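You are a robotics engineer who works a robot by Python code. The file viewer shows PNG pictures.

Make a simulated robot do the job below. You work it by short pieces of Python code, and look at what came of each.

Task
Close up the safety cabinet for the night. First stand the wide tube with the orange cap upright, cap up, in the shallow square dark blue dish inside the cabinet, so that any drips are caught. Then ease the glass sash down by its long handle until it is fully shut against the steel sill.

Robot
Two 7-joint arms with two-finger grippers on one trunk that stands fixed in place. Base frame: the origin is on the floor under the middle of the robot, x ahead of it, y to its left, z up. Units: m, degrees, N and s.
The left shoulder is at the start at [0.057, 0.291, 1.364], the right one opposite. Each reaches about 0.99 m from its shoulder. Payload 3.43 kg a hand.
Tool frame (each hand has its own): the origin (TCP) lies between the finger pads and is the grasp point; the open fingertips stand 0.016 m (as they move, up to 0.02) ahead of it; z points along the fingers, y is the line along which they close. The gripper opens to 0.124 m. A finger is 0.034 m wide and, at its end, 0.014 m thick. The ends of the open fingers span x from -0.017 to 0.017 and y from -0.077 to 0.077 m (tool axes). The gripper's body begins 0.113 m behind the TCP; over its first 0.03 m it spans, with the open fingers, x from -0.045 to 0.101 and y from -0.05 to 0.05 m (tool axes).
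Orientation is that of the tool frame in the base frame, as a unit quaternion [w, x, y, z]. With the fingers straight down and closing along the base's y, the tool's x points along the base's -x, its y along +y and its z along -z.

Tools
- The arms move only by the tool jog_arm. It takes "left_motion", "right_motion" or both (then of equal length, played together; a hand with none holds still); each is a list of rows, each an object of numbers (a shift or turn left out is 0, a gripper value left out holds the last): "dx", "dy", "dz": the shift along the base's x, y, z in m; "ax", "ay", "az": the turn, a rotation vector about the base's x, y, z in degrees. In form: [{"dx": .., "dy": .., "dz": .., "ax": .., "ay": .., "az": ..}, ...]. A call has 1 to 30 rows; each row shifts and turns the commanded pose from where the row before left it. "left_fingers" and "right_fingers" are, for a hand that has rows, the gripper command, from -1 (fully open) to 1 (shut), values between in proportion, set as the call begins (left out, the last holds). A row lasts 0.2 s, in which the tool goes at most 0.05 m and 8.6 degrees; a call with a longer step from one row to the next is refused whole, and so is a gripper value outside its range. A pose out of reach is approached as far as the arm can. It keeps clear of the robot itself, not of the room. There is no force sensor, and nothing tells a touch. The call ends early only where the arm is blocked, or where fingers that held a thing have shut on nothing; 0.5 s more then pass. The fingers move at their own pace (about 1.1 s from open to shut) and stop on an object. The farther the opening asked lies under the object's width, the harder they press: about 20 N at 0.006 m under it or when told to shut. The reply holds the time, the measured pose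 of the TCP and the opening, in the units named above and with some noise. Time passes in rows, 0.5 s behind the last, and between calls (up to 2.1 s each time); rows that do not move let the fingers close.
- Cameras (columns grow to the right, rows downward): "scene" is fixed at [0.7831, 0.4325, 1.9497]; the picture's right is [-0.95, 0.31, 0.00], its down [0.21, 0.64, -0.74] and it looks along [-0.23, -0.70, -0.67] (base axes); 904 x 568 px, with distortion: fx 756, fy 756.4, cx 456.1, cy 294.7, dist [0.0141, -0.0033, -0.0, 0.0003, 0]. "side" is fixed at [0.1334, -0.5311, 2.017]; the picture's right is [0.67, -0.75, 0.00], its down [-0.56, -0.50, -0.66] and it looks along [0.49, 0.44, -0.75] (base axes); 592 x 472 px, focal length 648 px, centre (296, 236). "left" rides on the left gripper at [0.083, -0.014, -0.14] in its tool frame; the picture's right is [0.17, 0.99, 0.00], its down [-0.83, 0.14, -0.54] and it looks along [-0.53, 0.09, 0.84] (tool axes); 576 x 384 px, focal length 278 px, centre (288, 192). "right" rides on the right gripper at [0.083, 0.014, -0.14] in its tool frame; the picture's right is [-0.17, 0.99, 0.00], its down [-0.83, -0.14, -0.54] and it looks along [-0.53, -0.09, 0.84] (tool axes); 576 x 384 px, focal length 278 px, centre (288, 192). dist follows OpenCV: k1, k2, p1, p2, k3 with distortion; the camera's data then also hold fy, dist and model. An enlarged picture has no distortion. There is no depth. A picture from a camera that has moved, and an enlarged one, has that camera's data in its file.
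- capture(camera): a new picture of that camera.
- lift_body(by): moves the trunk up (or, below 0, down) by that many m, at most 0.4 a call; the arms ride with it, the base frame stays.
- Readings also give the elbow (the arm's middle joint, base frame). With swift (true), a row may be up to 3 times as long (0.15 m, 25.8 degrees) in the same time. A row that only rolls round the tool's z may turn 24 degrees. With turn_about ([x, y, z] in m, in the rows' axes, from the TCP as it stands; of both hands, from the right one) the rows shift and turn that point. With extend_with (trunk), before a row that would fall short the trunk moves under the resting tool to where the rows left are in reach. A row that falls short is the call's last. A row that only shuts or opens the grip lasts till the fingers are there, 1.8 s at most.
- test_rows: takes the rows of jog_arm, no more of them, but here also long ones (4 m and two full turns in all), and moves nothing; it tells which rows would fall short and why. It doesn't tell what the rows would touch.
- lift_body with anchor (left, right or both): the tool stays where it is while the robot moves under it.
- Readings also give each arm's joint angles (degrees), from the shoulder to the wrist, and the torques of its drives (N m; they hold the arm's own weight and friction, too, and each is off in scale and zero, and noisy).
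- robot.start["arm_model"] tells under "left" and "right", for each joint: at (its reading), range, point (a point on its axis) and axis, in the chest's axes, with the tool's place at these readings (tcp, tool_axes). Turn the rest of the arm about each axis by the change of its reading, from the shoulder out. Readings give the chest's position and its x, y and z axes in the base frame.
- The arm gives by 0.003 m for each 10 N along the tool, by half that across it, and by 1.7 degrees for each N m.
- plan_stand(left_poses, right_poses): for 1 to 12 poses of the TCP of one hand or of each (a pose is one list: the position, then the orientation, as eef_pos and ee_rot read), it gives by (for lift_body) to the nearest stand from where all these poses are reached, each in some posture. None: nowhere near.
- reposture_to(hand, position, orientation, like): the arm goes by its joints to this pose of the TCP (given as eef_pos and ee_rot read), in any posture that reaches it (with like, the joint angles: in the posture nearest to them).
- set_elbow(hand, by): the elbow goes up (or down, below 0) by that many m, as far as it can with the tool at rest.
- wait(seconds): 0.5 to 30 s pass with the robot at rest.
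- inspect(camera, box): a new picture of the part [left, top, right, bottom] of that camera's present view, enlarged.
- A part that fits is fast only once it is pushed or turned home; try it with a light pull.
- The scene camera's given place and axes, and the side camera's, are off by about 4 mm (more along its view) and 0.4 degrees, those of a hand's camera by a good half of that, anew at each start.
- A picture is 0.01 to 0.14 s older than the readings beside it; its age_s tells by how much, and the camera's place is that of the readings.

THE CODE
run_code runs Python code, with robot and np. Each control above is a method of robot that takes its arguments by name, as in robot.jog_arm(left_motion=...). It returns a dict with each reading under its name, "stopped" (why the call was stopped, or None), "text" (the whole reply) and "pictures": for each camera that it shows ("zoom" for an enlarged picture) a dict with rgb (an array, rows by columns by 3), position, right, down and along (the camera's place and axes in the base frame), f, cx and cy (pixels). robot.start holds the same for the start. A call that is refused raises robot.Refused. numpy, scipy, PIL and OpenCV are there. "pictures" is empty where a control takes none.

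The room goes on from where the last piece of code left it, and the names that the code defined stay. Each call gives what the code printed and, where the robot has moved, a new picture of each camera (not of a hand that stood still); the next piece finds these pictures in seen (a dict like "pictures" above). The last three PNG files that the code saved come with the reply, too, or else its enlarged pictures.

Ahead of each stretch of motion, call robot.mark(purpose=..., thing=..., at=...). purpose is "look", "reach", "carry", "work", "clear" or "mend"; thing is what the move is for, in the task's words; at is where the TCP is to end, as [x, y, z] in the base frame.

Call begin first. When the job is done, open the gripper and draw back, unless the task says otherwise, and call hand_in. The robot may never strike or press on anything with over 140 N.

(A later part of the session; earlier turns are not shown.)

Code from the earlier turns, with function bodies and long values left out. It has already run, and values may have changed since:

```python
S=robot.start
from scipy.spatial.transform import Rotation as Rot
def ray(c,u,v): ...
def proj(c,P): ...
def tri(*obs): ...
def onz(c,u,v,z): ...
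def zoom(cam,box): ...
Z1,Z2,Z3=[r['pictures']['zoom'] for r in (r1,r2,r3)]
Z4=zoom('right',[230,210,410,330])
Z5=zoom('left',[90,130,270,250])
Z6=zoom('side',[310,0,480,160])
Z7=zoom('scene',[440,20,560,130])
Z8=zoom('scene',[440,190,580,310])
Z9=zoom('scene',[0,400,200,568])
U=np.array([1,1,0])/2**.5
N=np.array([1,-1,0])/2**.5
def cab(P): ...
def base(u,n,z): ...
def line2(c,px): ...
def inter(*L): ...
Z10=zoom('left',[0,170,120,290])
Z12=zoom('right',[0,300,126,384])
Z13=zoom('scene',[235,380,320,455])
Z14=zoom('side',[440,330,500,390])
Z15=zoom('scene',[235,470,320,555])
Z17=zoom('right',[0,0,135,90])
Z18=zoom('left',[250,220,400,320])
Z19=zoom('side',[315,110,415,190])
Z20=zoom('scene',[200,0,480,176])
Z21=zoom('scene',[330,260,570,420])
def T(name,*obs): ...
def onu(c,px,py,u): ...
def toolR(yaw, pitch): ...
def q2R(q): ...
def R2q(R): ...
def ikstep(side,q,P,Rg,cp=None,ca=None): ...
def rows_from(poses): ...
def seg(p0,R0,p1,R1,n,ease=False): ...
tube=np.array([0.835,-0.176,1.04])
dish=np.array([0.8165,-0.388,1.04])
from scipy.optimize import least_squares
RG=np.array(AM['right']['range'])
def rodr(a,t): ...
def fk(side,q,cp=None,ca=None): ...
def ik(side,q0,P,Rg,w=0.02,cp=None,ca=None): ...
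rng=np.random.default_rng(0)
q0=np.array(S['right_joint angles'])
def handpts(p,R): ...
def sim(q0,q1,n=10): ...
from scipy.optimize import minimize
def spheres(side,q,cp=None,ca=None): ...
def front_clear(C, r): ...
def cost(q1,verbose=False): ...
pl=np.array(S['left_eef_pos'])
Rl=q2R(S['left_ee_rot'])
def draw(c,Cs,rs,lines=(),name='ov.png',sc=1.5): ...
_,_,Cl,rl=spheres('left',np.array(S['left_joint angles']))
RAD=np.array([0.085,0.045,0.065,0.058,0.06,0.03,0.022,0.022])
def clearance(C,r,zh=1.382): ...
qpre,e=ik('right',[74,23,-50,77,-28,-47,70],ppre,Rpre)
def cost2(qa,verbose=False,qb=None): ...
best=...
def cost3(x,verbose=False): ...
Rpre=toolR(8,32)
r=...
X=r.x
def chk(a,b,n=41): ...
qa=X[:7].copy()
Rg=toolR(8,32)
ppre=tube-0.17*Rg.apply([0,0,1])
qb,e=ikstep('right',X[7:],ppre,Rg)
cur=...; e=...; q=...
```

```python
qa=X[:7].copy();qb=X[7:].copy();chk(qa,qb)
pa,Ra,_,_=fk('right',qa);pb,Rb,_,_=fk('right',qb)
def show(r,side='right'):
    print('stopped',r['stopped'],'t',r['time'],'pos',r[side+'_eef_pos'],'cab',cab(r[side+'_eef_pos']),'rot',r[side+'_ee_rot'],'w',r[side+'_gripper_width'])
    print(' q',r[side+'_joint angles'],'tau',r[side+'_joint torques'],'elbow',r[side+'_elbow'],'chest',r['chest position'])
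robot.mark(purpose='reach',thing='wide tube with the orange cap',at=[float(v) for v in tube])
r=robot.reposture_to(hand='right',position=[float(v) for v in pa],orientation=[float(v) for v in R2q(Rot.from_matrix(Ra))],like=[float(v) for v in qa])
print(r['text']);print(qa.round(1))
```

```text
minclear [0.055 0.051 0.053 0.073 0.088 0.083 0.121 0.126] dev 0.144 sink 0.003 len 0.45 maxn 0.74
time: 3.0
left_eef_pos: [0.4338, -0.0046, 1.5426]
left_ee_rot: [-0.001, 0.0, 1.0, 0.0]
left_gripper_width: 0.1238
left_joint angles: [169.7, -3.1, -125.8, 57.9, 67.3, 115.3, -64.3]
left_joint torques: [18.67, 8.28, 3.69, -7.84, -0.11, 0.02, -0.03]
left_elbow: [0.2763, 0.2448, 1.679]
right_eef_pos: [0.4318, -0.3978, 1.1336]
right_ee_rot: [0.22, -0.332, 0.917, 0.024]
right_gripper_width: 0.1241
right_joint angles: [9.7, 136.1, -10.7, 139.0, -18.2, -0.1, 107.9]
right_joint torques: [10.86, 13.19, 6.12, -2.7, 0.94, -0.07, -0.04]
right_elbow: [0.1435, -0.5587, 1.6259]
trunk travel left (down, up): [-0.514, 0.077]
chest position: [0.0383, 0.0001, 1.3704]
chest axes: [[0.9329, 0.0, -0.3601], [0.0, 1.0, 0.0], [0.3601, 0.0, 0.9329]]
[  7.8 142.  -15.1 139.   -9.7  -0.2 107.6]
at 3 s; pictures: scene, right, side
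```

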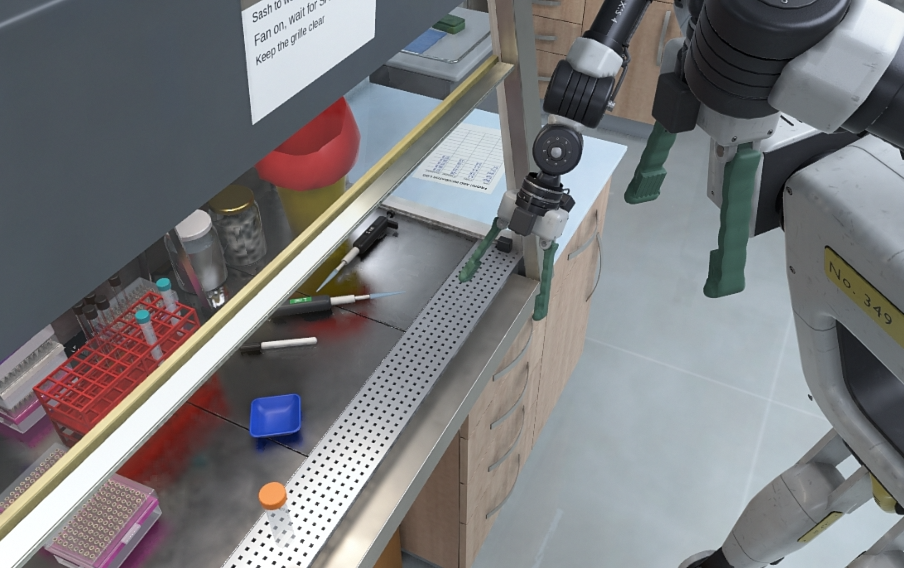

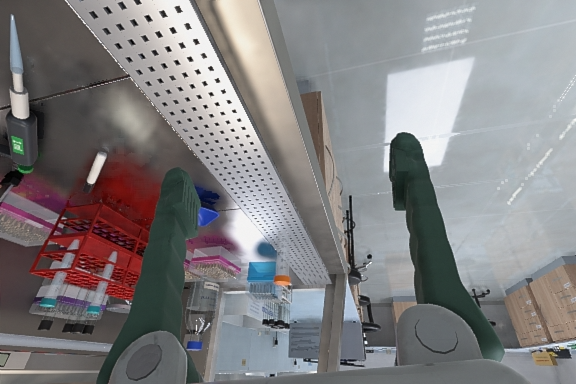

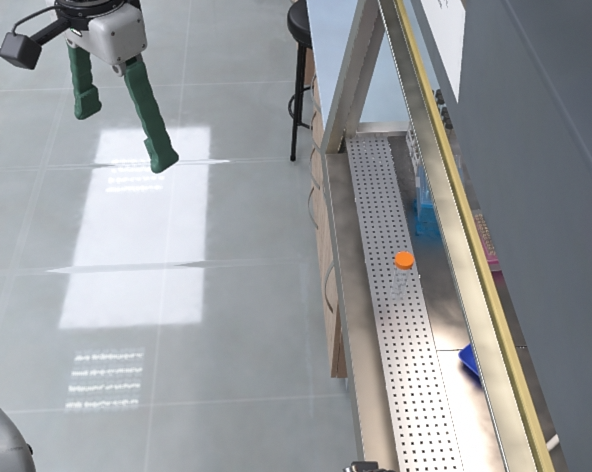

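```python
P1=dict(seen)
qa=np.array(r['right_joint angles']);print(fk('right',qa,r['chest position'],r['chest axes'])[0])
chk(qa,qb)
def nullvar(q,d):
    p,R,pts,axs=fk('right',q);J=np.vstack([np.cross(axs,p-pts).T,0.3*axs.T]);v=np.linalg.svd(J)[2][-1]
    return ikstep('right',q+v*d,p,Rot.from_matrix(R))[0]
for d in (-30,-15,15,30):
    qq=nullvar(qb,d);print(qq.round(0),end=' ');chk(qa,qq)
Z22=zoom('right',[235,225,355,305])
Z23=zoom('scene',[440,160,600,330])
```

```text
[ 0.4322 -0.3977  1.1337]
minclear [0.057 0.05  0.053 0.073 0.086 0.086 0.123 0.127] dev 0.142 sink 0.001 len 0.45 maxn 0.73
[ 37. -10.  -7. 119.  17. -75. -22.] minclear [0.057 0.052 0.054 0.073 0.074 0.09  0.123 0.106] dev 0.169 sink 0.001 len 0.51 maxn 0.75
[ 37.  -6.  -8. 120.   9. -75. -10.] minclear [0.057 0.051 0.053 0.073 0.081 0.088 0.123 0.123] dev 0.154 sink 0.001 len 0.48 maxn 0.74
[ 39.   2.  -9. 120.  -9. -75.  13.] minclear [0.058 0.049 0.052 0.072 0.089 0.084 0.122 0.126] dev 0.133 sink 0.002 len 0.43 maxn 0.73
[ 40.   5. -10. 119. -18. -75.  24.] minclear [0.052 0.047 0.051 0.071 0.09  0.082 0.119 0.125] dev 0.126 sink 0.004 len 0.42 maxn 0.72
at 3 s; pictures: 036_zoom.png, 037_zoom.png
```

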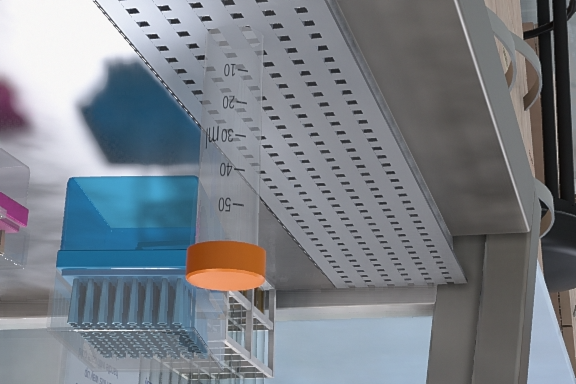

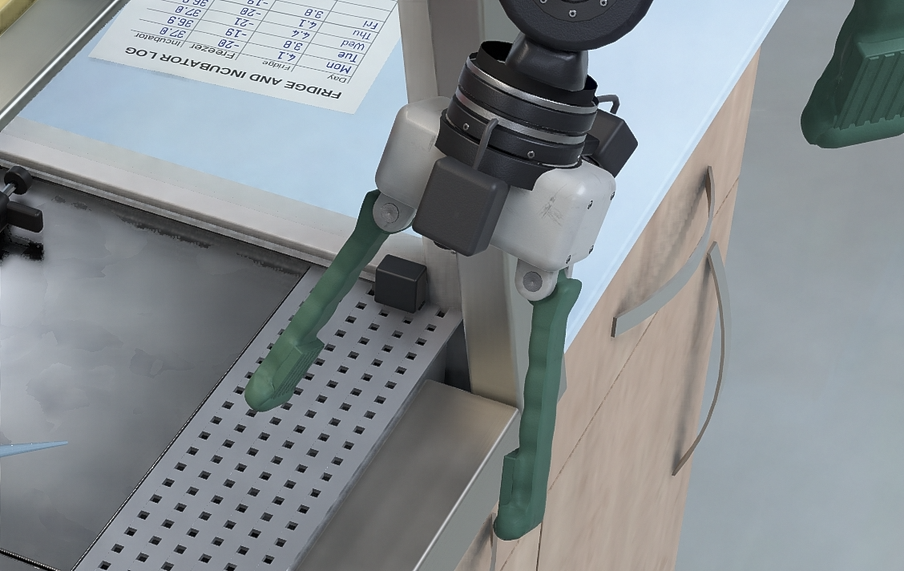

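```python
qb2=nullvar(qb,15)
r=robot.reposture_to(hand='right',position=[float(v) for v in pb],orientation=[float(v) for v in R2q(Rot.from_matrix(Rb))],like=[float(v) for v in qb2])
print(r['text']);print(qb2.round(1))
```

```text
time: 8.9
left_eef_pos: [0.4338, -0.0044, 1.5429]
left_ee_rot: [-0.001, 0.0, 1.0, 0.0]
left_gripper_width: 0.1238
left_joint angles: [169.6, -3.1, -125.9, 57.9, 67.5, 115.2, -64.2]
left_joint torques: [17.45, 7.84, 3.55, -7.52, -0.01, -0.08, 0.02]
left_elbow: [0.2728, 0.2432, 1.6807]
right_eef_pos: [0.6758, -0.1965, 1.1238]
right_ee_rot: [0.509, -0.061, 0.858, 0.04]
right_gripper_width: 0.1241
right_joint angles: [62.3, 35.1, -39.1, 118.2, -47.8, -67.1, 92.8]
right_joint torques: [19.12, 4.13, 9.83, 5.06, 1.63, -0.01, -0.06]
right_elbow: [0.2915, -0.4954, 1.1327]
trunk travel left (down, up): [-0.514, 0.077]
chest position: [0.0396, -0.0005, 1.3708]
chest axes: [[0.9334, 0.0, -0.3588], [0.0, 1.0, -0.0001], [0.3588, 0.0001, 0.9334]]
[ 38.5   1.6  -9.1 119.6  -9.1 -74.8  12.6]
at 9 s; pictures: scene, right, side
```

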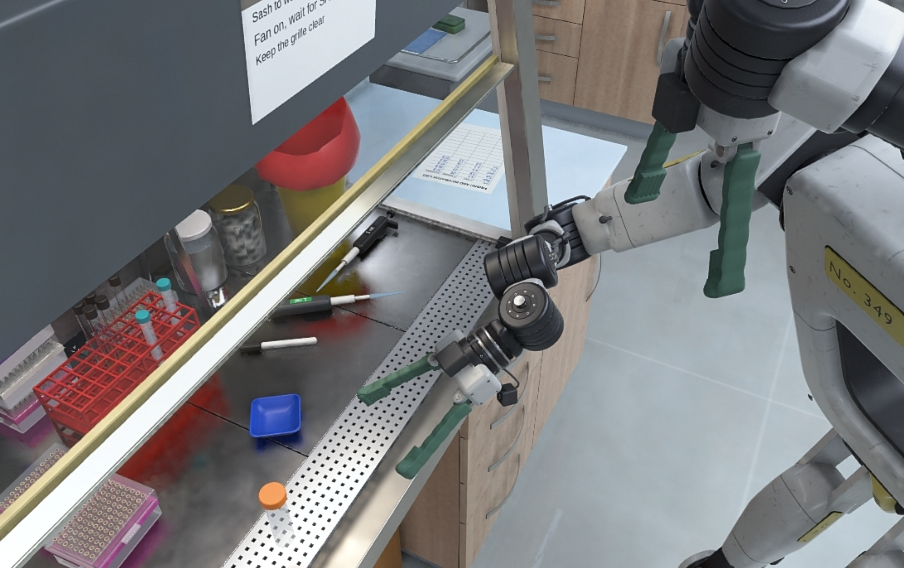

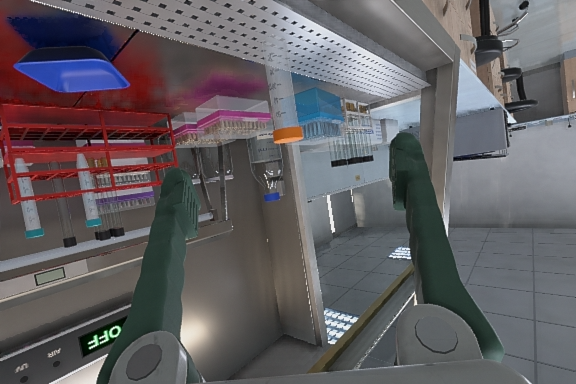

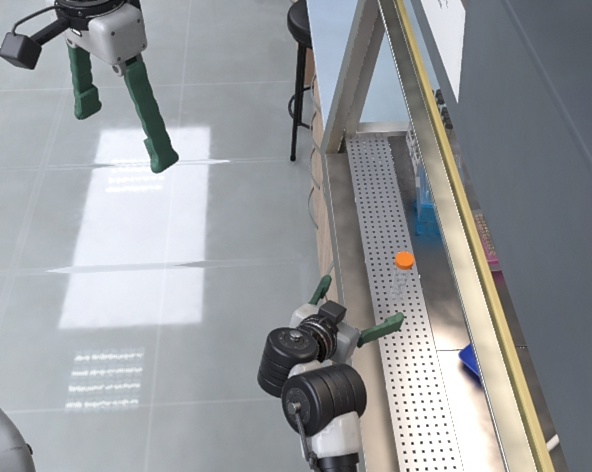

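```python
P2=dict(seen)
qn=np.array(r['right_joint angles']);chk(qa,qn)
Z24=zoom('right',[215,55,350,150])
Z25=zoom('right',[5,20,140,110])
Z26=zoom('right',[290,250,470,384])
```

```text
minclear [-0.014  0.033  0.041  0.061  0.085  0.077  0.088  0.085] dev 0.134 sink 0.04 len 0.47 maxn 0.72
at 9 s; pictures: 040_zoom.png, 041_zoom.png, 042_zoom.png
```

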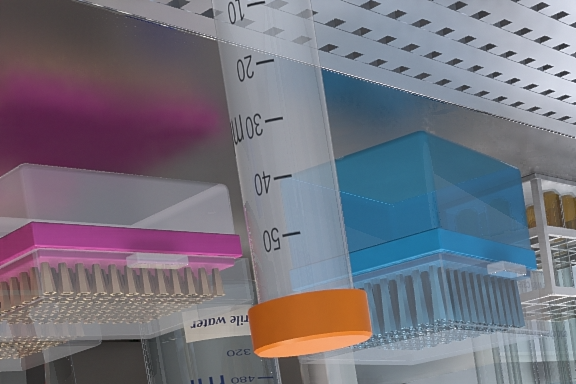

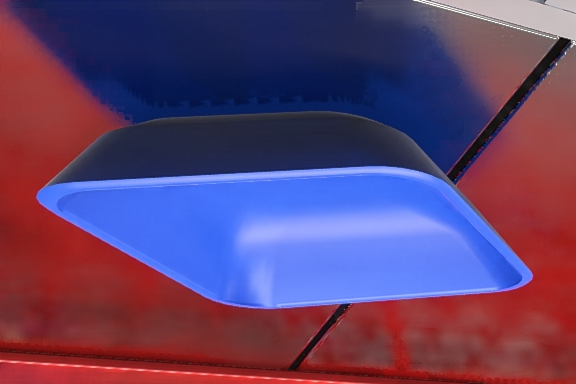

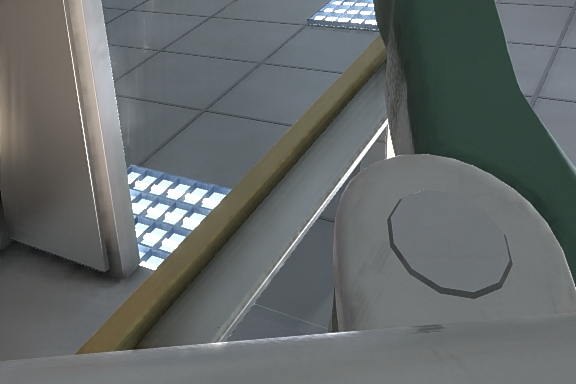

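```python
print(r['stopped'])
dd=[]
for t in np.linspace(0,1,61):
    e=cab(fk('right',qa+(qn-qa)*t)[2][3]);dd.append((np.sqrt(max(0.662-e[1],0)**2+max(1.586-e[2],0)**2+max(-0.295-e[0],0)**2),e))
print(min(dd,key=lambda a:a[0]))
def adj(c,x):
    B=np.array([c['right'],c['down'],c['along']]).T
    B2=B@Rot.from_rotvec(x[3:]).as_matrix()
    d=dict(c);d['position']=c['position']+B@x[:3];d['right'],d['down'],d['along']=B2.T;return d
idx={'sc':0,'sd':1,'r':2,'l':3};F0={'sc':756,'sd':648,'r':278,'l':278}
feats={
'cap':[('sc',Z15,415,156),('sd',Z2,228.5,101),('r',Z4,458.5,222),('l',Z5,357,265),('r',Z22,225.5,280),('r',Z24,312,344)],
'seam':[('sc',Z1,475,249),('sd',Z14,33,164),('r',Z4,238,68),('r',Z25,567,38)],
'gLb':[('sd',Z19,426,154),('l',Z18,149,243),('r',Z22,335,288)],
'gLf':[('sd',Z19,181,160),('l',Z18,235,201),('r',Z22,466,283)],
'sLf':[('sd',Z19,61,262),('l',Z18,267,142),('r',Z22,529,232)],
'sRb':[('sc',Z8,465,395),('r',Z17,250,108)],
'blk':[('sc',Z8,449,249),('r',Z17,68,128)],
'seam2':[('sc',Z21,294,255),('r',P1['right'],131,77)],
'tbase':[('sc',Z15,504,463),('r',Z22,234,38)],
}
names=list(feats)
Pi=np.array([tri(*[(c,u,v) for k,c,u,v in feats[n]])[0] for n in names])
sig=np.r_[[.004,.004,.007,.005,.005,.005]*2,[.002,.002,.003,.003,.003,.003]*2]
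def res(x):
    out=[x[:24]/sig]
    for i,n in enumerate(names):
        P=x[24+3*i:27+3*i]
        for k,c,u,v in feats[n]:
            s=max(1.2,0.0006*c['f']/np.linalg.norm(P-c['position']))*(2.5 if n in('sRb','blk','tbase') else 1)
            out.append((proj(adj(c,x[6*idx[k]:6*idx[k]+6]),P)-[u,v])/s)
    return np.concatenate(out)
ba=least_squares(res,np.r_[np.zeros(24),Pi.ravel()]);print(ba.cost,len(ba.fun),(ba.x[:24]/sig).round(1))
for i,n in enumerate(names):print(n,ba.x[24+3*i:27+3*i],cab(ba.x[24+3*i:27+3*i]))
def A(k,c):return adj(c,ba.x[6*idx[k]:6*idx[k]+6])
# dish rim from silhouettes
def rim(x,n=12):
    cx,cy,z,a,h,rr=x;pts=[]
    for k in range(4):
        c=(h-rr)*np.sqrt(2)*np.array([np.cos(np.pi/4+k*np.pi/2),np.sin(np.pi/4+k*np.pi/2)])
        for t in np.linspace(k*np.pi/2,(k+1)*np.pi/2,n):pts.append(c+rr*np.array([np.cos(t),np.sin(t)]))
    pts=np.array(pts)@np.array([[np.cos(a),np.sin(a)],[-np.sin(a),np.cos(a)]])+[cx,cy]
    return np.c_[pts,np.full(len(pts),z)]
obs=[(A('sc',Z13),[(320,136),(560,106),(612,115),(625,170),(627,330),(610,381),(540,403),(300,433),(250,420),(241,370),(249,195),(266,154)]),
(A('r',Z25),[(37,197),(100,180),(350,167),(420,171),(532,279),(450,296),(290,308),(225,304),(120,252)]),
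(A('sd',Z14),[(280,116),(203,196),(300,312),(360,366)])]
def rres(x):
    out=[]
    for c,px in obs:
        poly=np.array([proj(c,P) for P in rim(x)]);a=poly;b=np.roll(poly,-1,0)
        for p in px:
            t=np.clip(((p-a)*(b-a)).sum(1)/((b-a)**2).sum(1),0,1);out.append(np.linalg.norm(a+t[:,None]*(b-a)-p,axis=1).min())
    return out
fr=least_squares(rres,[0.8165,-0.388,0.99,-0.17,0.043,0.012],x_scale=[.001,.001,.001,.02,.001,.001]);print('dish',fr.x,np.round(fr.fun,1))
```

```text
None
(np.float64(0.1620418589740793), array([-0.3251,  0.5028,  1.6039]))
10.426613172639206 78 [ 0.   0.6  0.2 -0.7 -0.8 -0.5  0.6  0.3 -0.2 -0.7  0.1 -0.4 -0.1 -0.5 -1.9  0.8  0.6 -0.5  0.   0.6 -0.  -0.5  0.2 -0.7]
cap [ 0.8414 -0.1762  1.0764] [0.4704 0.7195 1.0764]
seam [ 0.7869 -0.307   0.9599] [0.3393 0.7735 0.9599]
gLb [1.2227 0.1305 0.9614] [0.9569 0.7723 0.9614]
gLf [1.1501 0.205  0.961 ] [0.9582 0.6683 0.961 ]
sLf [1.0951 0.2246 0.9298] [0.9332 0.6156 0.9298]
sRb [ 0.3048 -0.6596  0.9201] [-0.2509  0.6819  0.9201]
blk [ 0.3057 -0.6827  0.9833] [-0.2665  0.6989  0.9833]
seam2 [ 0.5686 -0.5259  0.9585] [0.0301 0.7739 0.9585]
tbase [ 0.8419 -0.1763  0.9602] [0.4707 0.72   0.9602]
dish [ 0.8223 -0.3874  0.9817 -0.1558  0.0402  0.0128] [3.9 3.1 2.9 3.1 3.1 1.1 2.  1.4 1.2 1.4 0.7 0.3 1.7 1.4 1.3 0.8 0.3 3.9 4.2 3.9 4.7 4.2 1.9 6.5 6.8]
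at 9 s; pictures: none, as the robot has not moved
```

```python
def pose(r,side='right'):return np.array(r[side+'_eef_pos']),q2R(r[side+'_ee_rot'])
grasp=np.array([0.8414,-0.1762,1.031]);Rg=toolR(5,28)
cur=pose(r)
path=seg(*cur,grasp,Rg,8,ease=True);rows=rows_from(path)
q=qn
for pp,rr in path:q,e=ikstep('right',q,pp,rr)
print(q.round(0),e,clearance(spheres('right',q)[2],RAD).round(3))
t=robot.test_rows(right_motion=rows)['text'];print(t)
if 'short' not in t or 'no row' in t.lower():
    robot.mark(purpose='reach',thing='wide tube with the orange cap',at=grasp.tolist())
    r=robot.jog_arm(right_motion=rows,right_fingers=-0.1);show(r)
    Z27=zoom('scene',[225,460,345,560]);Z28=zoom('side',[365,235,445,305])
```

```text
[ 74.  25. -61.  78.  -8. -47.  68.] 2.428088643080304e-06 [0.104 0.138 0.112 0.114 0.062 0.008 0.034 0.034]
every row is in reach
stopped None t 11.0 pos [0.8413, -0.1772, 1.032] cab [0.4696 0.7202 1.032 ] rot [0.515, -0.039, 0.856, 0.021] w 0.068
 q [73.8, 24.7, -61.1, 77.8, -8.1, -47.6, 67.6] tau [25.15, 1.62, 9.64, 6.5, 1.93, 0.39, -0.08] elbow [0.3525, -0.4254, 1.1586] chest [0.0374, 0.0001, 1.371]
at 11 s; pictures: scene, right, side, 045_zoom.png, 046_zoom.png
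```

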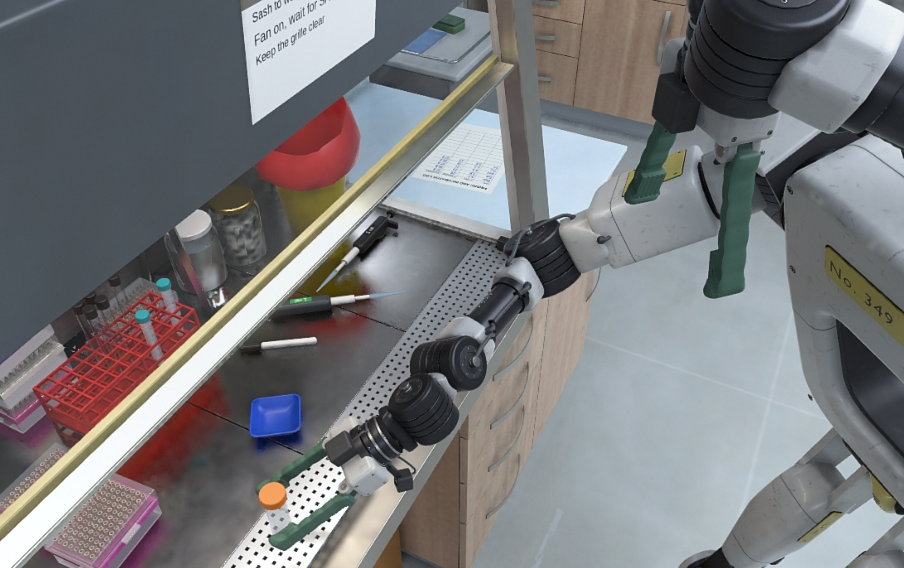

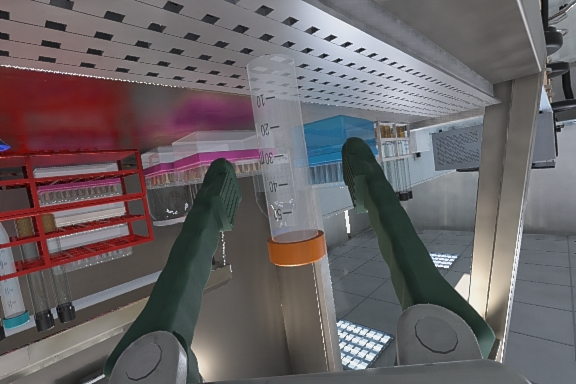

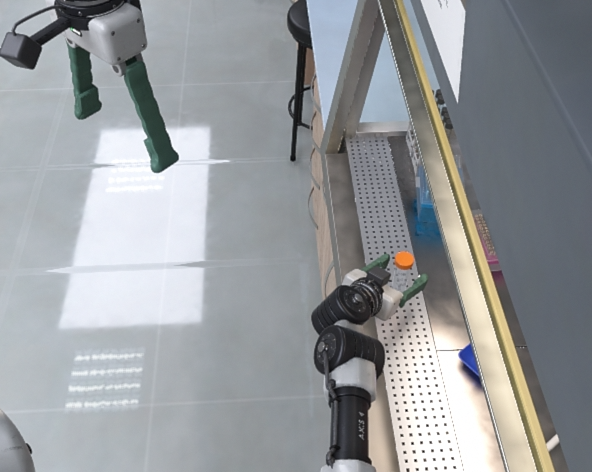

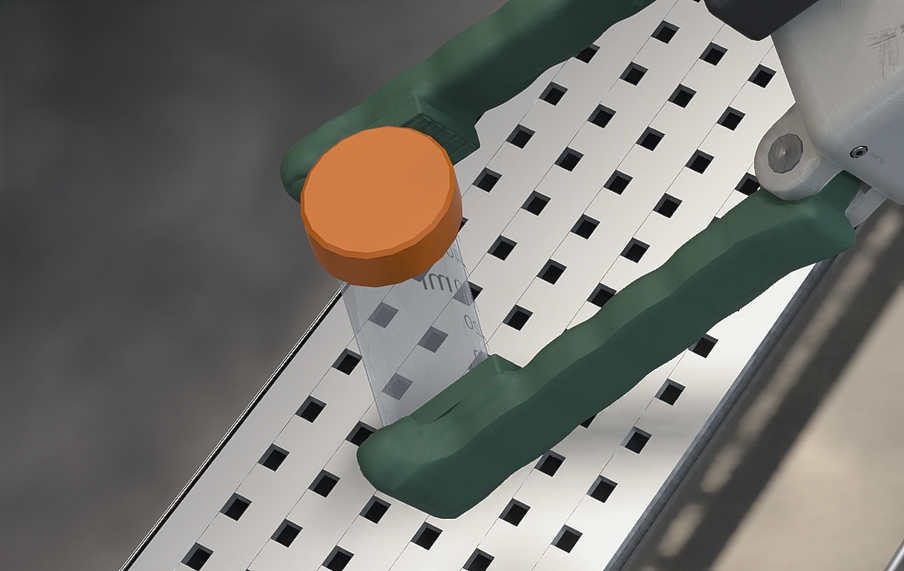

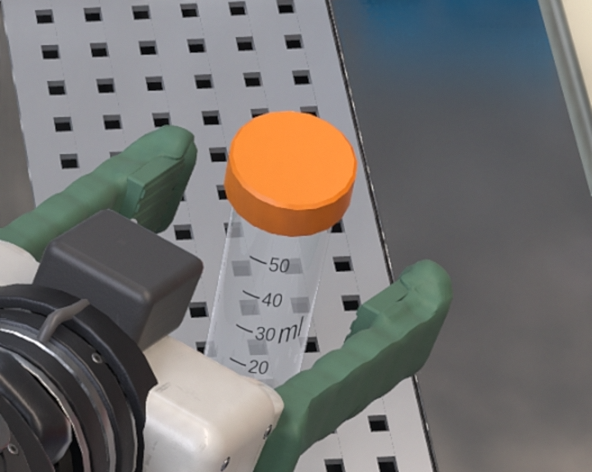

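```python
P3=dict(seen);c=A('r',P3['right'])
print(proj(c,r['right_eef_pos']),proj(c,[0.8414,-0.1762,1.032]),proj(c,[0.8414,-0.1762,0.96]),proj(c,[0.8414,-0.1762,1.07]))
r=robot.jog_arm(right_motion=[{}],right_fingers=1);show(r)
Z29=zoom('scene',[225,460,345,560]);Z30=zoom('right',[130,40,460,280])
```

```text
[286.9964 185.9921] [288.6219 185.7493] [271.2803  64.9258] [297.3419 246.5036]
stopped None t 12.0 pos [0.8413, -0.1771, 1.0317] cab [0.4697 0.7201 1.0317] rot [0.515, -0.039, 0.856, 0.021] w 0.028
 q [73.8, 24.7, -61.1, 77.8, -8.0, -47.6, 67.6] tau [25.33, 0.7, 9.93, 6.55, 1.91, 0.46, -0.16] elbow [0.3544, -0.427, 1.1592] chest [0.0375, 0.0001, 1.371]
at 12 s; pictures: scene, right, side, 049_zoom.png, 050_zoom.png
```

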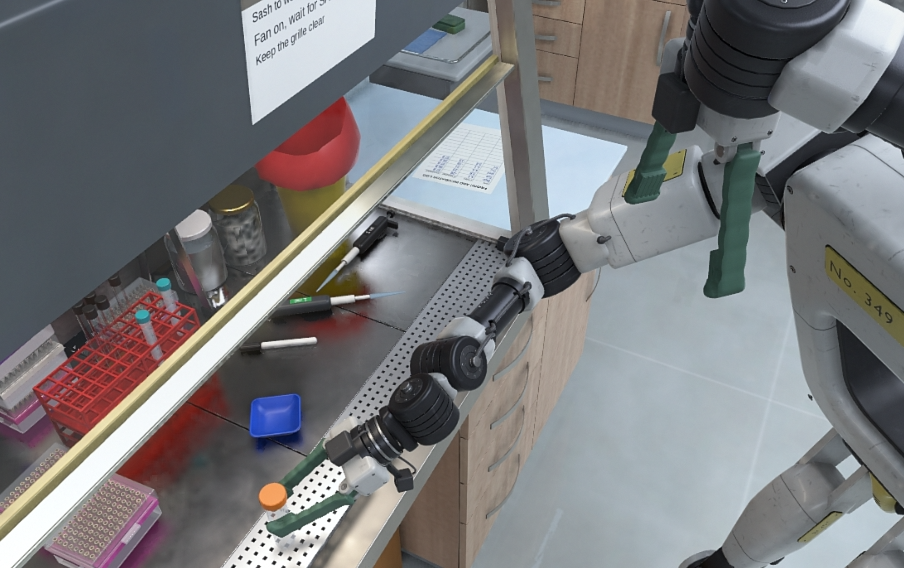

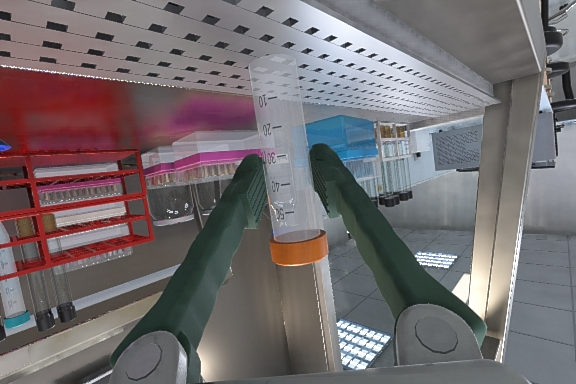

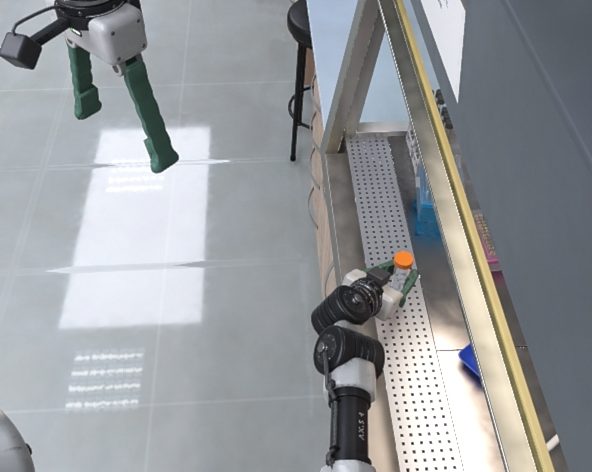

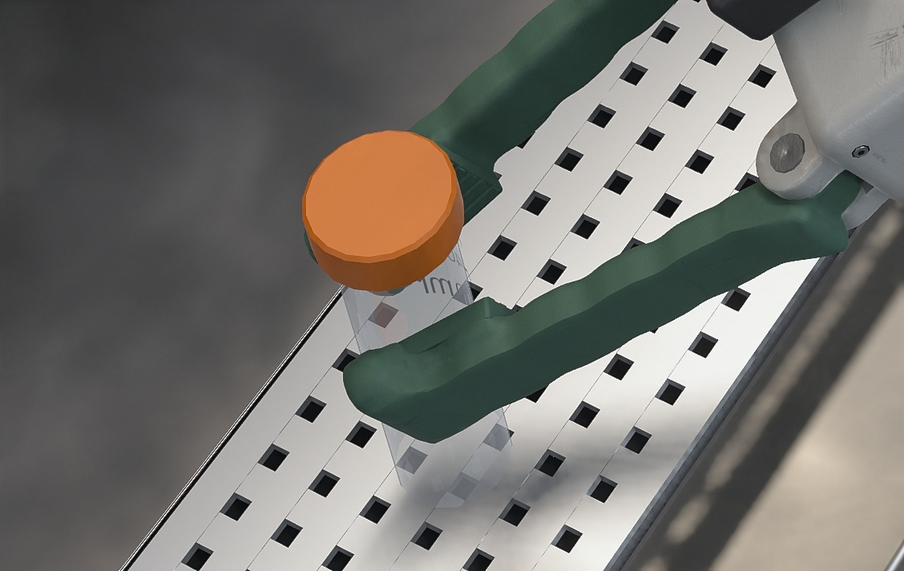

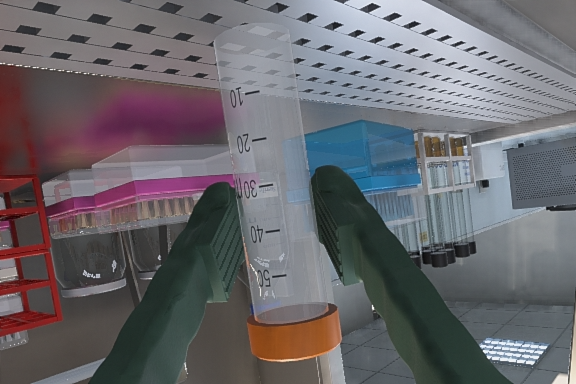

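```python
from scipy.interpolate import CubicSpline
P4=dict(seen)
cur=pose(r);Rd=Rot.from_euler('z',-12,degrees=True)*cur[1]
over=np.array([0.8222,-0.3875,1.0317+0.032])
fr_=[0,0.0,0.04,0.15,0.32,0.52,0.71,0.86,0.96,1.0]
hz=[0,0.012,0.030,0.045,0.054,0.056,0.054,0.049,0.041,0.032]
path=[(np.r_[cur[0][:2]+(over-cur[0])[:2]*f,cur[0][2]+h],Rot.from_euler('z',-12*f,degrees=True)*cur[1]) for f,h in zip(fr_,hz)]
rows=rows_from(path);q=np.array(r['right_joint angles']);mc=[]
for pp,rr in path:
    q,e=ikstep('right',q,pp,rr);mc.append(clearance(spheres('right',q)[2],RAD))
mc=np.min(mc,0);print(q.round(0),e,mc.round(3),cab(fk('right',q)[2][3]))
t=robot.test_rows(right_motion=rows)['text'];print(t)
if 'every row' in t and mc[:4].min()>0.02:
    robot.mark(purpose='carry',thing='wide tube with the orange cap',at=[0.8222,-0.3875,1.033])
    r=robot.jog_arm(right_motion=rows);show(r)
    Z31=zoom('scene',[205,340,345,460]);Z32=zoom('right',[130,0,460,280])
```

```text
[ 69.  42. -49.  86. -16. -48.  74.] 5.001609015420783e-07 [0.009 0.138 0.1   0.115 0.062 0.009 0.034 0.035] [-0.1651  0.5836  1.1762]
every row is in reach
at 12 s; pictures: scene, side
```

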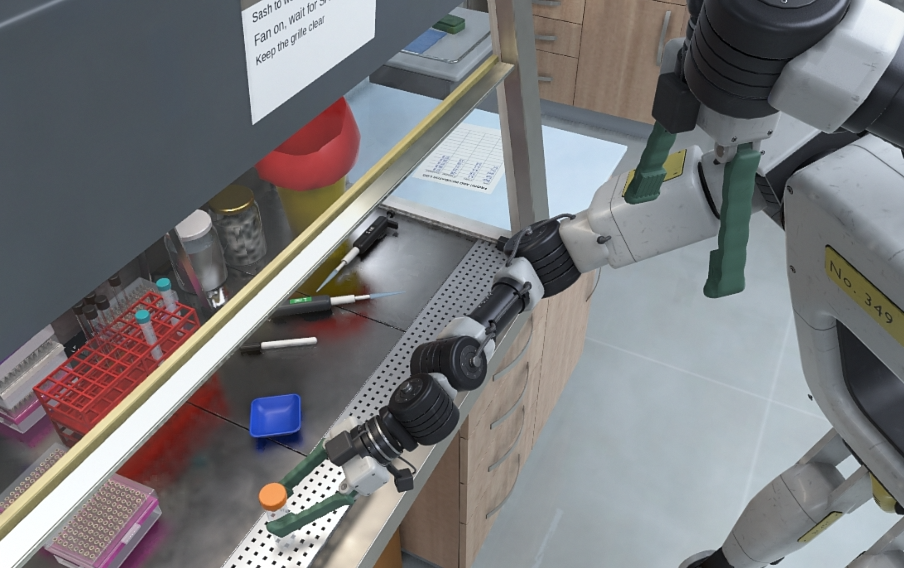

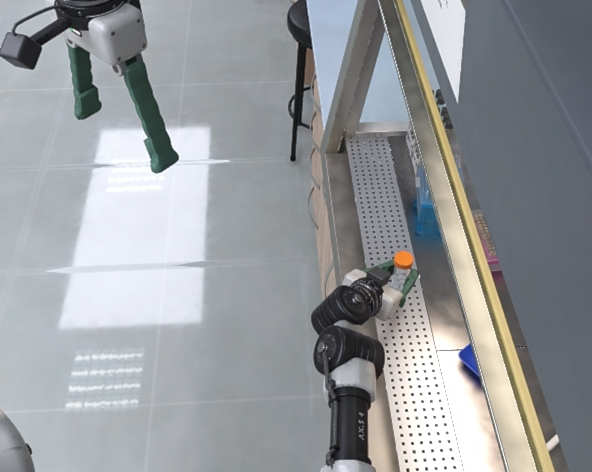

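```python
def L2(k,c,px):return line2(A(k,c),px)
print('dir',np.degrees(np.arctan2(0.1305+0.5259,1.2227-0.5686)))
print('bottom front',inter(L2('sc',Z9,[(113,570),(678,0)]),L2('sc',Z7,[(527,252),(212,570)]),L2('sd',Z2,[(314,0),(437,470)]),L2('l',Z10,[(0,95),(345,318)]),L2('r',Z12,[(0,271),(430,383)]),L2('r',Z26,[(216,342),(385,120)])))
print('top front',inter(L2('sc',Z9,[(77,570),(655,0)]),L2('sd',Z14,[(302,0),(430,470)]),L2('l',Z10,[(0,111),(340,334)]),L2('r',Z12,[(0,346),(150,384)])))
print('ys top',inter(L2('sc',Z9,[(0,520),(537,0)]),L2('sd',Z2,[(376,0),(519,470)]),L2('l',Z10,[(0,167),(322,366)])))
print('yb top',inter(L2('sc',Z9,[(0,428),(455,0)]),L2('sd',Z2,[(412,0),(562,470)]),L2('l',Z10,[(0,210),(282,384)])))
print('under',L2('r',Z26,[(78,352),(378,38)]),L2('r',Z26,[(135,349),(384,68)]),L2('r',Z26,[(216,342),(385,120)]),L2('r',Z26,[(226,340),(386,128)]))
for nm,px in (('yellow back',(78,352)),('yellow front bottom',(115,350)),('yellow/steel',(135,349))):
    o,d=ray(A('r',Z26),*px);print(nm,[cab(o+d*(n-o@N)/(d@N))[1:] for n in (0.722,0.73,0.738)])
uL=0.9332
print('post L side',[onu(A('sd',Z6),*p,uL) for p in [(91,453),(212,0),(126,452),(247,25)]])
print('post R',[onu(A('sc',Z8),*p,-0.254) for p in [(592,435),(527,412)]],[onu(A('sc',Z7),*p,-0.254) for p in [(523,0),(437,0)]])
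print('hood',inter(L2('sc',Z20,[(130,570),(852,0)]),L2('sd',Z6,[(340,0),(495,470)])))
Z33=zoom('right',[400,40,576,340])
Z34=zoom('scene',[480,190,630,320])
```

```text
dir 45.10055715953933
bottom front (array([0.694 , 1.3774]), [0.0011, 0.0002, 0.0002, 0.0008, 0.0002, 0.0003])
top front (array([0.6961, 1.384 ]), [0.0016, 0.0011, 0.0, 0.0007])
ys top (array([0.7233, 1.3845]), [0.0012, 0.0006, 0.0006])
yb top (array([0.7377, 1.3921]), [0.0015, 0.0007, 0.0008])
under (array([0.5039, 1.1176]), [np.float64(137.10901710469355), np.float64(137.07038626960298)]) (array([0.5039, 1.1176]), [np.float64(139.78396617201196), np.float64(140.03635277588742)]) (array([0.5039, 1.1176]), [np.float64(143.765529410961), np.float64(143.73721279041717)]) (array([0.5039, 1.1176]), [np.float64(144.2351746346455), np.float64(144.31780926664865)])
yellow back [array([0.722 , 1.3524]), array([0.73 , 1.361]), array([0.738 , 1.3696])]
yellow front bottom [array([0.722, 1.367]), array([0.73  , 1.3761]), array([0.738 , 1.3853])]
yellow/steel [array([0.722 , 1.3756]), array([0.73 , 1.385]), array([0.738 , 1.3945])]
post L side [array([0.9332, 0.6169, 0.9321]), array([0.9332, 0.6856, 1.3421]), array([0.9332, 0.6467, 0.9318]), array([0.9332, 0.7117, 1.3227])]
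post R [array([-0.254 ,  0.6226,  0.9174]), array([-0.254 ,  0.6531,  0.9185])] [array([-0.254 ,  0.7097,  1.4468]), array([-0.254 ,  0.7389,  1.4413])]
hood (array([0.6677, 1.5782]), [0.0, 0.0])
at 12 s; pictures: 054_zoom.png, 055_zoom.png
```

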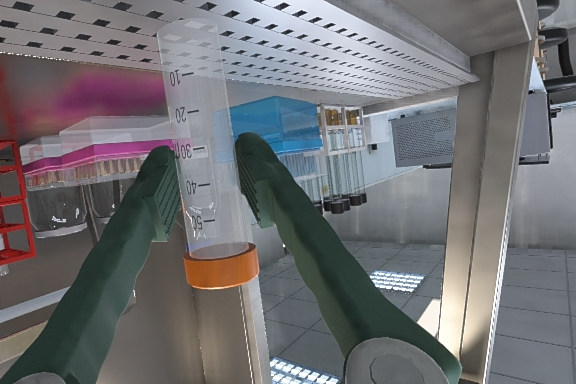

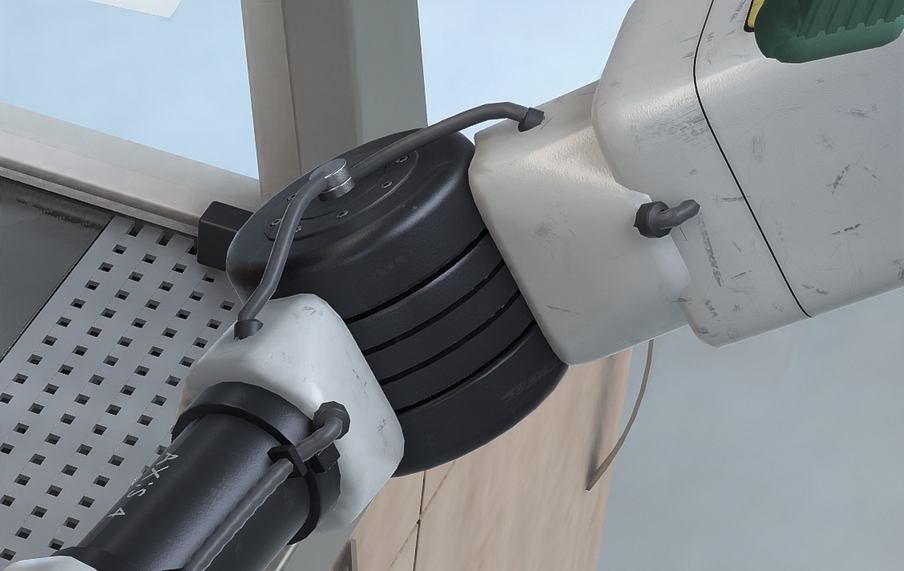

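```python
SL=0.166
RAD=np.array([0.07,0.04,0.06,0.055,0.06,0.025,0.02,0.02])
def clearance(C,r,zh=1.381):
    u=C@U;n=C@N;z=C[:,2];m=np.maximum
    hood=np.sqrt(m(0.66-n,0)**2+m(1.575-z,0)**2+m(-0.31-u,0)**2)
    nf=0.62+(z-0.917)*SL
    post=np.hypot(m(m(u+0.25,-0.31-u),0),m(nf-n,0))
    nh=0.694+(zh-1.381)*SL;du=m(-0.25-u,0)
    handle=np.sqrt(m(m(nh-n,n-nh-0.045),0)**2+m(np.abs(z-zh+0.005)-0.009,0)**2+du**2)
    glass=np.sqrt((0.728+(z-1.385)*SL-n)**2+m(zh-z,0)**2+du**2)
    sill=np.minimum(np.hypot(m(0.612-n,0),m(z-0.932,0)),np.hypot(m(0.666-n,0),m(z-0.961,0)))
    return np.min([hood,post,handle,glass,sill],axis=0)-r
def run(q,path,zhs=None):
    mc=[];mj=[];me=0;Q=[]
    for i,(pp,rr) in enumerate(path):
        q,e=ikstep('right',q,pp,rr);me=max(me,e);Q.append(q)
        mc.append(clearance(spheres('right',q)[2],RAD,1.381 if zhs is None else zhs[i]));mj.append(np.minimum(q-RG[:,0],RG[:,1]-q))
    Q=np.array(Q)
    return q,np.min(mc,0),np.min(mj),me,np.abs(np.diff(Q,axis=0)).max()
qnow=np.array(r['right_joint angles'])
carry=path
qd,mc,mj,me,dq=run(qnow,carry+[(np.array([0.8222,-0.3875,1.033]),Rd)]);print(qd.round(0),mc.round(3),mj,me,dq)
pd=np.array([0.8222,-0.3875,1.033])
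res_=[]
for u in (0.25,0.33,0.41):
  for yaw in (-25,-10,5):
    for pt,pbm in ((15,15),(20,20),(28,28)):
        back=pd-0.06*Rd.apply([0,0,1])
        Rt=toolR(yaw,pt)
        w1=base((0.27+u)/2,0.68,1.2);w2=base(u,0.645,1.36);w3=base(u,0.66,1.425);w4=base(u,0.70,1.41)
        Rm=seg(pd,Rd,pd,Rt,2)[1][1]
        pa_=seg(pd,Rd,back,Rd,2)+seg(back,Rd,w1,Rm,5)[1:]+seg(w1,Rm,w2,Rt,5)[1:]+[(w3,Rt),(w4,Rt)]
        q1,mc1,mj1,me1,dq1=run(qd,pa_)
        pb_=seg(w4,Rt,base(u,0.70-0.436*SL,1.41-0.436),toolR(yaw,pbm),14)
        q2,mc2,mj2,me2,dq2=run(q1,pb_,np.linspace(1.381,0.945,15))
        print(u,yaw,pt,'up',mc1[:6].min().round(3),round(mj1),round(me1,3),round(dq1),q1.round(0),'| down',mc2[:6].min().round(3),mc2[:6].argmin(),round(mj2),round(me2,3),round(dq2),q2.round(0))
```

```text
[ 68.  41. -52.  83. -11. -46.  72.] [0.046 0.149 0.103 0.116 0.078 0.029 0.05  0.051] 47.724273258748 8.850362169565302e-06 5.224063262386656
0.25 -25 15 up 0.023 2 0.03 12 [  82.   27.  -32.  121.  -11. -110.   55.] | down -0.004 0 5 0.0 9 [  86.   31. -105.  105.  -41. -105.  156.]
0.25 -25 20 up 0.024 2 0.054 11 [  82.   23.  -28.  119.   -9. -113.   48.] | down 0.003 0 2 0.004 9 [  85.   33. -101.  108.  -35. -101.  147.]
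0.25 -25 28 up 0.024 2 0.095 20 [  85.   19.  -26.  115.   -1. -113.   38.] | down 0.016 0 2 0.044 8 [ 80.  38. -93. 111. -19. -95. 124.]
0.25 -10 15 up 0.021 7 0.0 15 [  71.   -2.    8.  125.  -42. -101.   36.] | down 0.004 0 2 0.0 23 [ 109.   22. -143.  111.  -28.  -94.  170.]
0.25 -10 20 up 0.022 2 0.012 24 [  76.  -11.   17.  122.  -52. -108.   35.] | down 0.018 0 2 0.0 25 [ 109.   26. -138.  113.  -35.  -88.  170.]
0.25 -10 28 up 0.023 2 0.053 30 [  77.    2.    1.  119.  -16. -113.   19.] | down 0.016 0 2 0.008 25 [ 105.   38. -129.  116.   -7.  -80.  131.]
0.25 5 15 up -0.007 2 0.0 22 [116.  58. -62. 123. -70. -42. 135.] | down -0.001 0 13 0.0 19 [ 57.  48. -89. 111.  54. -41.  42.]
0.25 5 20 up -0.008 2 0.0 27 [125.  57. -70. 120. -73. -36. 139.] | down -0.002 0 11 0.0 18 [ 68.  50. -99. 113.  50. -49.  51.]
0.25 5 28 up -0.008 2 0.0 27 [135.  54. -79. 115. -76. -25. 142.] | down -0.005 0 8 0.0 15 [  84.   52. -110.  116.   31.  -57.   73.]
0.33 -25 15 up 0.024 2 0.0 9 [  89.   22.  -40.  108.  -18. -106.   66.] | down 0.005 0 9 0.0 6 [  90.   22. -111.   94.  -21.  -98.  140.]
0.33 -25 20 up 0.024 2 0.016 10 [  88.   17.  -34.  106.  -18. -109.   60.] | down 0.013 0 6 0.0 6 [  87.   24. -103.   96.  -20.  -95.  133.]
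0.33 -25 28 up 0.024 2 0.044 15 [  89.   14.  -31.  102.   -7. -113.   48.] | down 0.024 0 2 0.003 6 [ 81.  28. -92.  98.  -6. -92. 110.]
0.33 -10 15 up 0.024 13 0.0 11 [ 77.  12. -14. 113. -34. -96.  54.] | down -0.003 0 9 0.0 16 [ 107.   19. -138.  101.  -12.  -87.  150.]
0.33 -10 20 up 0.024 6 0.0 11 [  79.    0.   -1.  110.  -51. -102.   55.] | down 0.008 0 13 0.0 17 [ 105.   23. -129.  102.  -21.  -83.  150.]
0.33 -10 28 up 0.024 2 0.013 22 [  82.   -3.    0.  106.  -40. -109.   43.] | down 0.029 0 6 0.0 15 [  93.   33. -109.  104.  -12.  -78.  122.]
0.33 5 15 up -0.007 2 0.001 24 [111.  45. -58. 112. -70. -49. 129.] | down -0.013 0 14 0.0 17 [  75.   38. -106.  101.   54.  -50.   55.]
0.33 5 20 up -0.005 2 0.0 24 [120.  45. -67. 109. -73. -42. 135.] | down 0.008 0 11 0.0 15 [  85.   39. -115.  103.   44.  -56.   68.]
0.33 5 28 up -0.006 2 0.0 30 [130.  43. -76. 103. -76. -31. 139.] | down 0.017 0 8 0.0 12 [  94.   41. -115.  107.   15.  -60.   94.]
0.41 -25 15 up 0.024 8 0.0 8 [  98.   17.  -51.   93.  -14. -101.   71.] | down 0.025 0 14 0.0 5 [  90.   12. -111.   79.   -1.  -91.  121.]
0.41 -25 20 up 0.024 6 0.0 8 [  95.   12.  -41.   90.  -24. -103.   72.] | down 0.033 0 12 0.0 5 [  87.   14. -102.   80.  -10.  -89.  122.]
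0.41 -25 28 up 0.024 2 0.002 9 [  94.    4.  -27.   84.  -35. -108.   72.] | down 0.054 0 7 0.0 6 [ 82.  16. -87.  82. -22. -87. 120.]
0.41 -10 15 up 0.024 19 0.0 10 [ 87.  16. -32. 100. -27. -89.  64.] | down 0.004 0 19 0.0 10 [  98.   16. -128.   87.   13.  -80.  117.]
0.41 -10 20 up 0.024 15 0.0 8 [ 87.   8. -21.  96. -40. -94.  66.] | down 0.015 0 21 0.0 10 [  96.   20. -118.   89.    1.  -77.  119.]
0.41 -10 28 up 0.024 6 0.0 12 [  89.   -2.   -6.   89.  -58. -102.   68.] | down 0.037 0 13 0.0 10 [  90.   24. -100.   90.  -15.  -74.  118.]
0.41 5 15 up 0.024 8 0.0 16 [ 85.  13. -13.  99. -66. -74.  80.] | down 0.004 0 18 0.0 11 [ 69.  29. -90.  89.  41. -47.  54.]
0.41 5 20 up 0.024 2 0.0 13 [ 86.  -0.   3.  94. -79. -85.  75.] | down 0.014 0 5 0.0 11 [ 70.  30. -86.  92.  31. -51.  58.]
0.41 5 28 up 0.024 2 0.0 23 [  90.  -13.   18.   89.  -75. -100.   56.] | down 0.034 0 7 0.0 10 [ 68.  31. -75.  94.  11. -56.  65.]
at 12 s; pictures: none, as the robot has not moved
```

```python
robot.mark(purpose='carry',thing='wide tube with the orange cap',at=[0.8222,-0.3875,1.033])
r=robot.jog_arm(right_motion=rows);show(r)
Z31=zoom('scene',[205,340,345,460]);Z32=zoom('right',[130,0,460,280])
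```

```text
stopped None t 14.3 pos [0.8228, -0.3864, 1.0628] cab [0.3086 0.855  1.0628] rot [0.514, 0.053, 0.855, -0.032] w 0.028
 q [68.9, 41.6, -49.4, 85.4, -15.8, -48.1, 74.0] tau [23.37, 6.16, 11.06, 5.2, 1.87, 0.26, -0.07] elbow [0.2982, -0.5297, 1.1763] chest [0.0376, -0.0001, 1.3707]
at 14 s; pictures: scene, right, side, 057_zoom.png, 058_zoom.png
```

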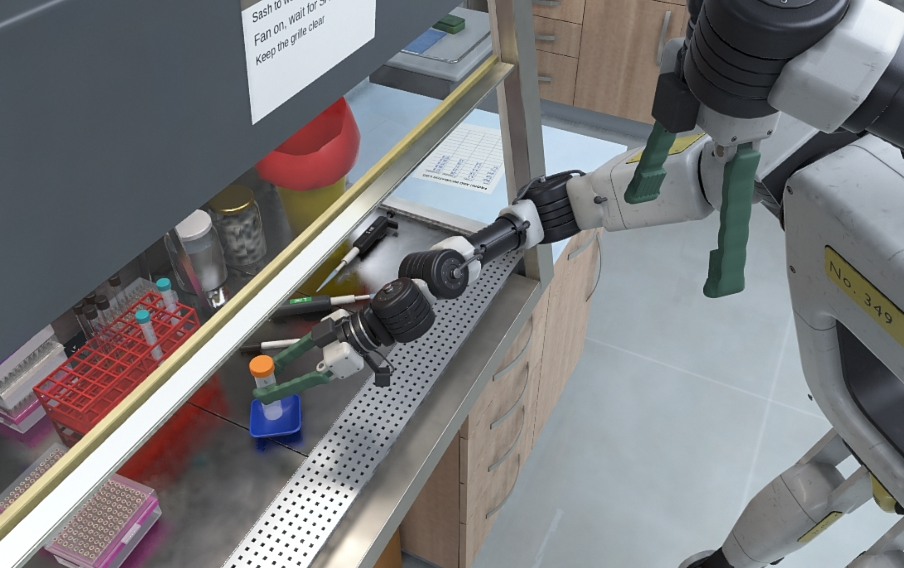

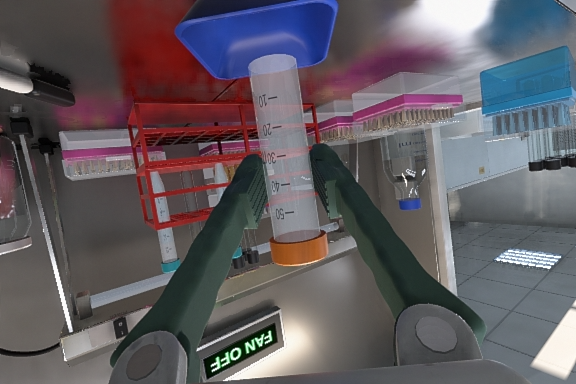

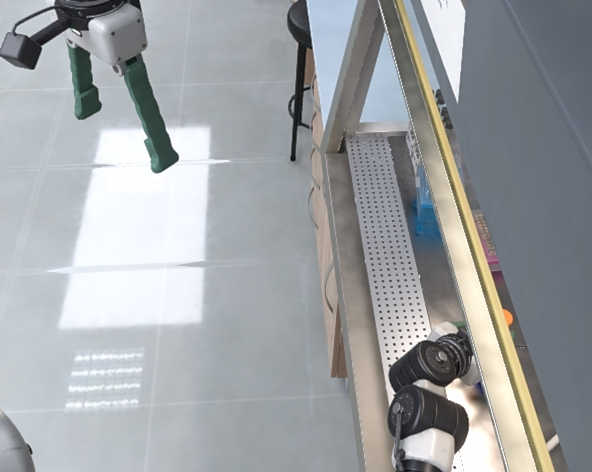

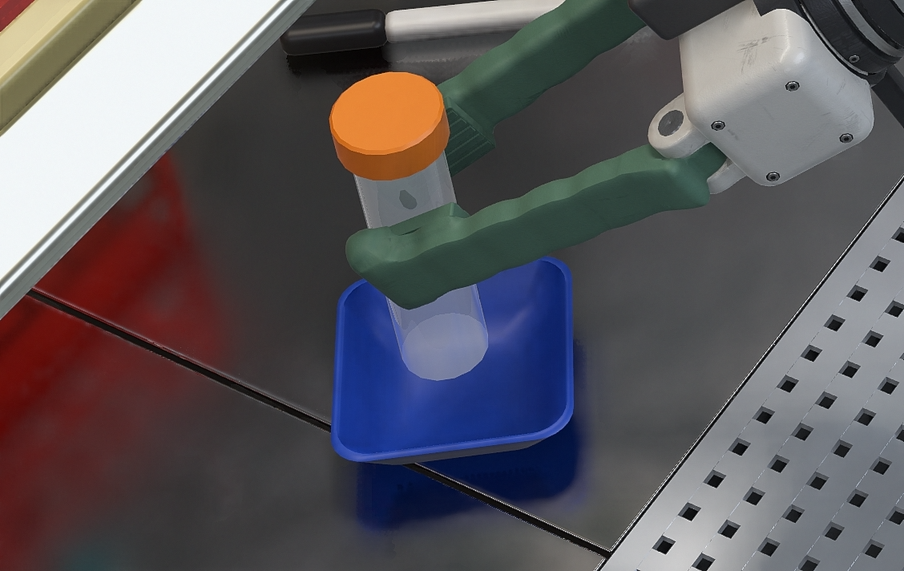

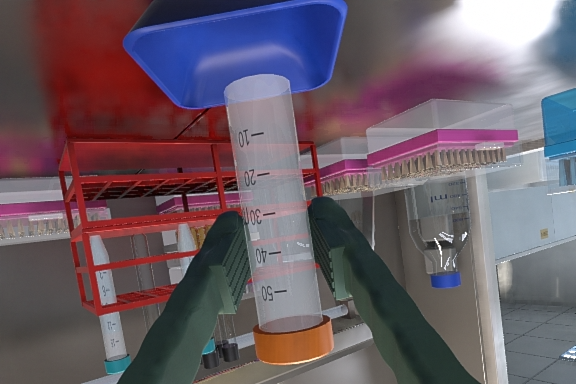

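```python
obs2=obs[:2]+[(A('r',Z32),[(123,42),(150,80),(195,109),(310,91),(333,72),(345,10),(135,30),(200,19)])]
obs_old=obs;obs=obs2
fr=least_squares(rres,fr.x,x_scale=[.001,.001,.001,.02,.001,.001]);print('dish',fr.x,np.round(fr.fun,1))
T('tube base',(A('sc',Z31),444,346),(A('r',Z32),257,88))
T('cap top',(A('sc',Z31),388,112),(A('r',Z32),294,352))
print(onz(A('sc',Z31),444,346,0.9911),onz(A('sc',Z31),388,112,1.1075),onz(A('sc',Z31),453,358,fr.x[2]))
```

```text
dish [ 0.8226 -0.3876  0.9815 -0.1538  0.04    0.0118] [3.1 2.7 2.6 1.  1.3 1.3 2.9 2.  0.1 1.4 1.1 1.5 0.7 1.3 1.4 1.3 0.  4.5 4.8 4.1 5.3 3.2 0.7 2.3 1.9 2.8 4.  5.6 3.8]
tube base [ 0.8248 -0.3851  0.9891] [0.3109 0.8556 0.9891] [0.0004, 0.0004]
cap top [ 0.8234 -0.3851  1.106 ] [0.3099 0.8545 1.106 ] [0.0002, 0.0002]
[ 0.8248 -0.3839  0.9911] [ 0.8234 -0.3834  1.1075] [ 0.8231 -0.3861  0.9815]
at 14 s; pictures: none, as the robot has not moved
```

```python
r=robot.jog_arm(right_motion=[dict(dx=-0.001,dy=-0.001,dz=-0.009),dict(dx=-0.001,dy=-0.001,dz=-0.011),dict(dz=-0.006),dict(dz=-0.003),dict(dz=-0.0015)]);show(r)
Z35=zoom('scene',[225,355,335,455]);Z36=zoom('right',[170,0,380,140])
```

```text
stopped None t 15.4 pos [0.8213, -0.3888, 1.0348] cab [0.3058 0.8557 1.0348] rot [0.516, 0.053, 0.854, -0.032] w 0.028
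 q [67.9, 41.8, -52.8, 83.7, -10.9, -45.7, 73.0] tau [19.42, 6.63, 8.4, 4.94, 0.91, 0.2, -0.07] elbow [0.2935, -0.5275, 1.1686] chest [0.0369, 0.0003, 1.3706]
at 15 s; pictures: scene, right, side, 061_zoom.png, 062_zoom.png
```

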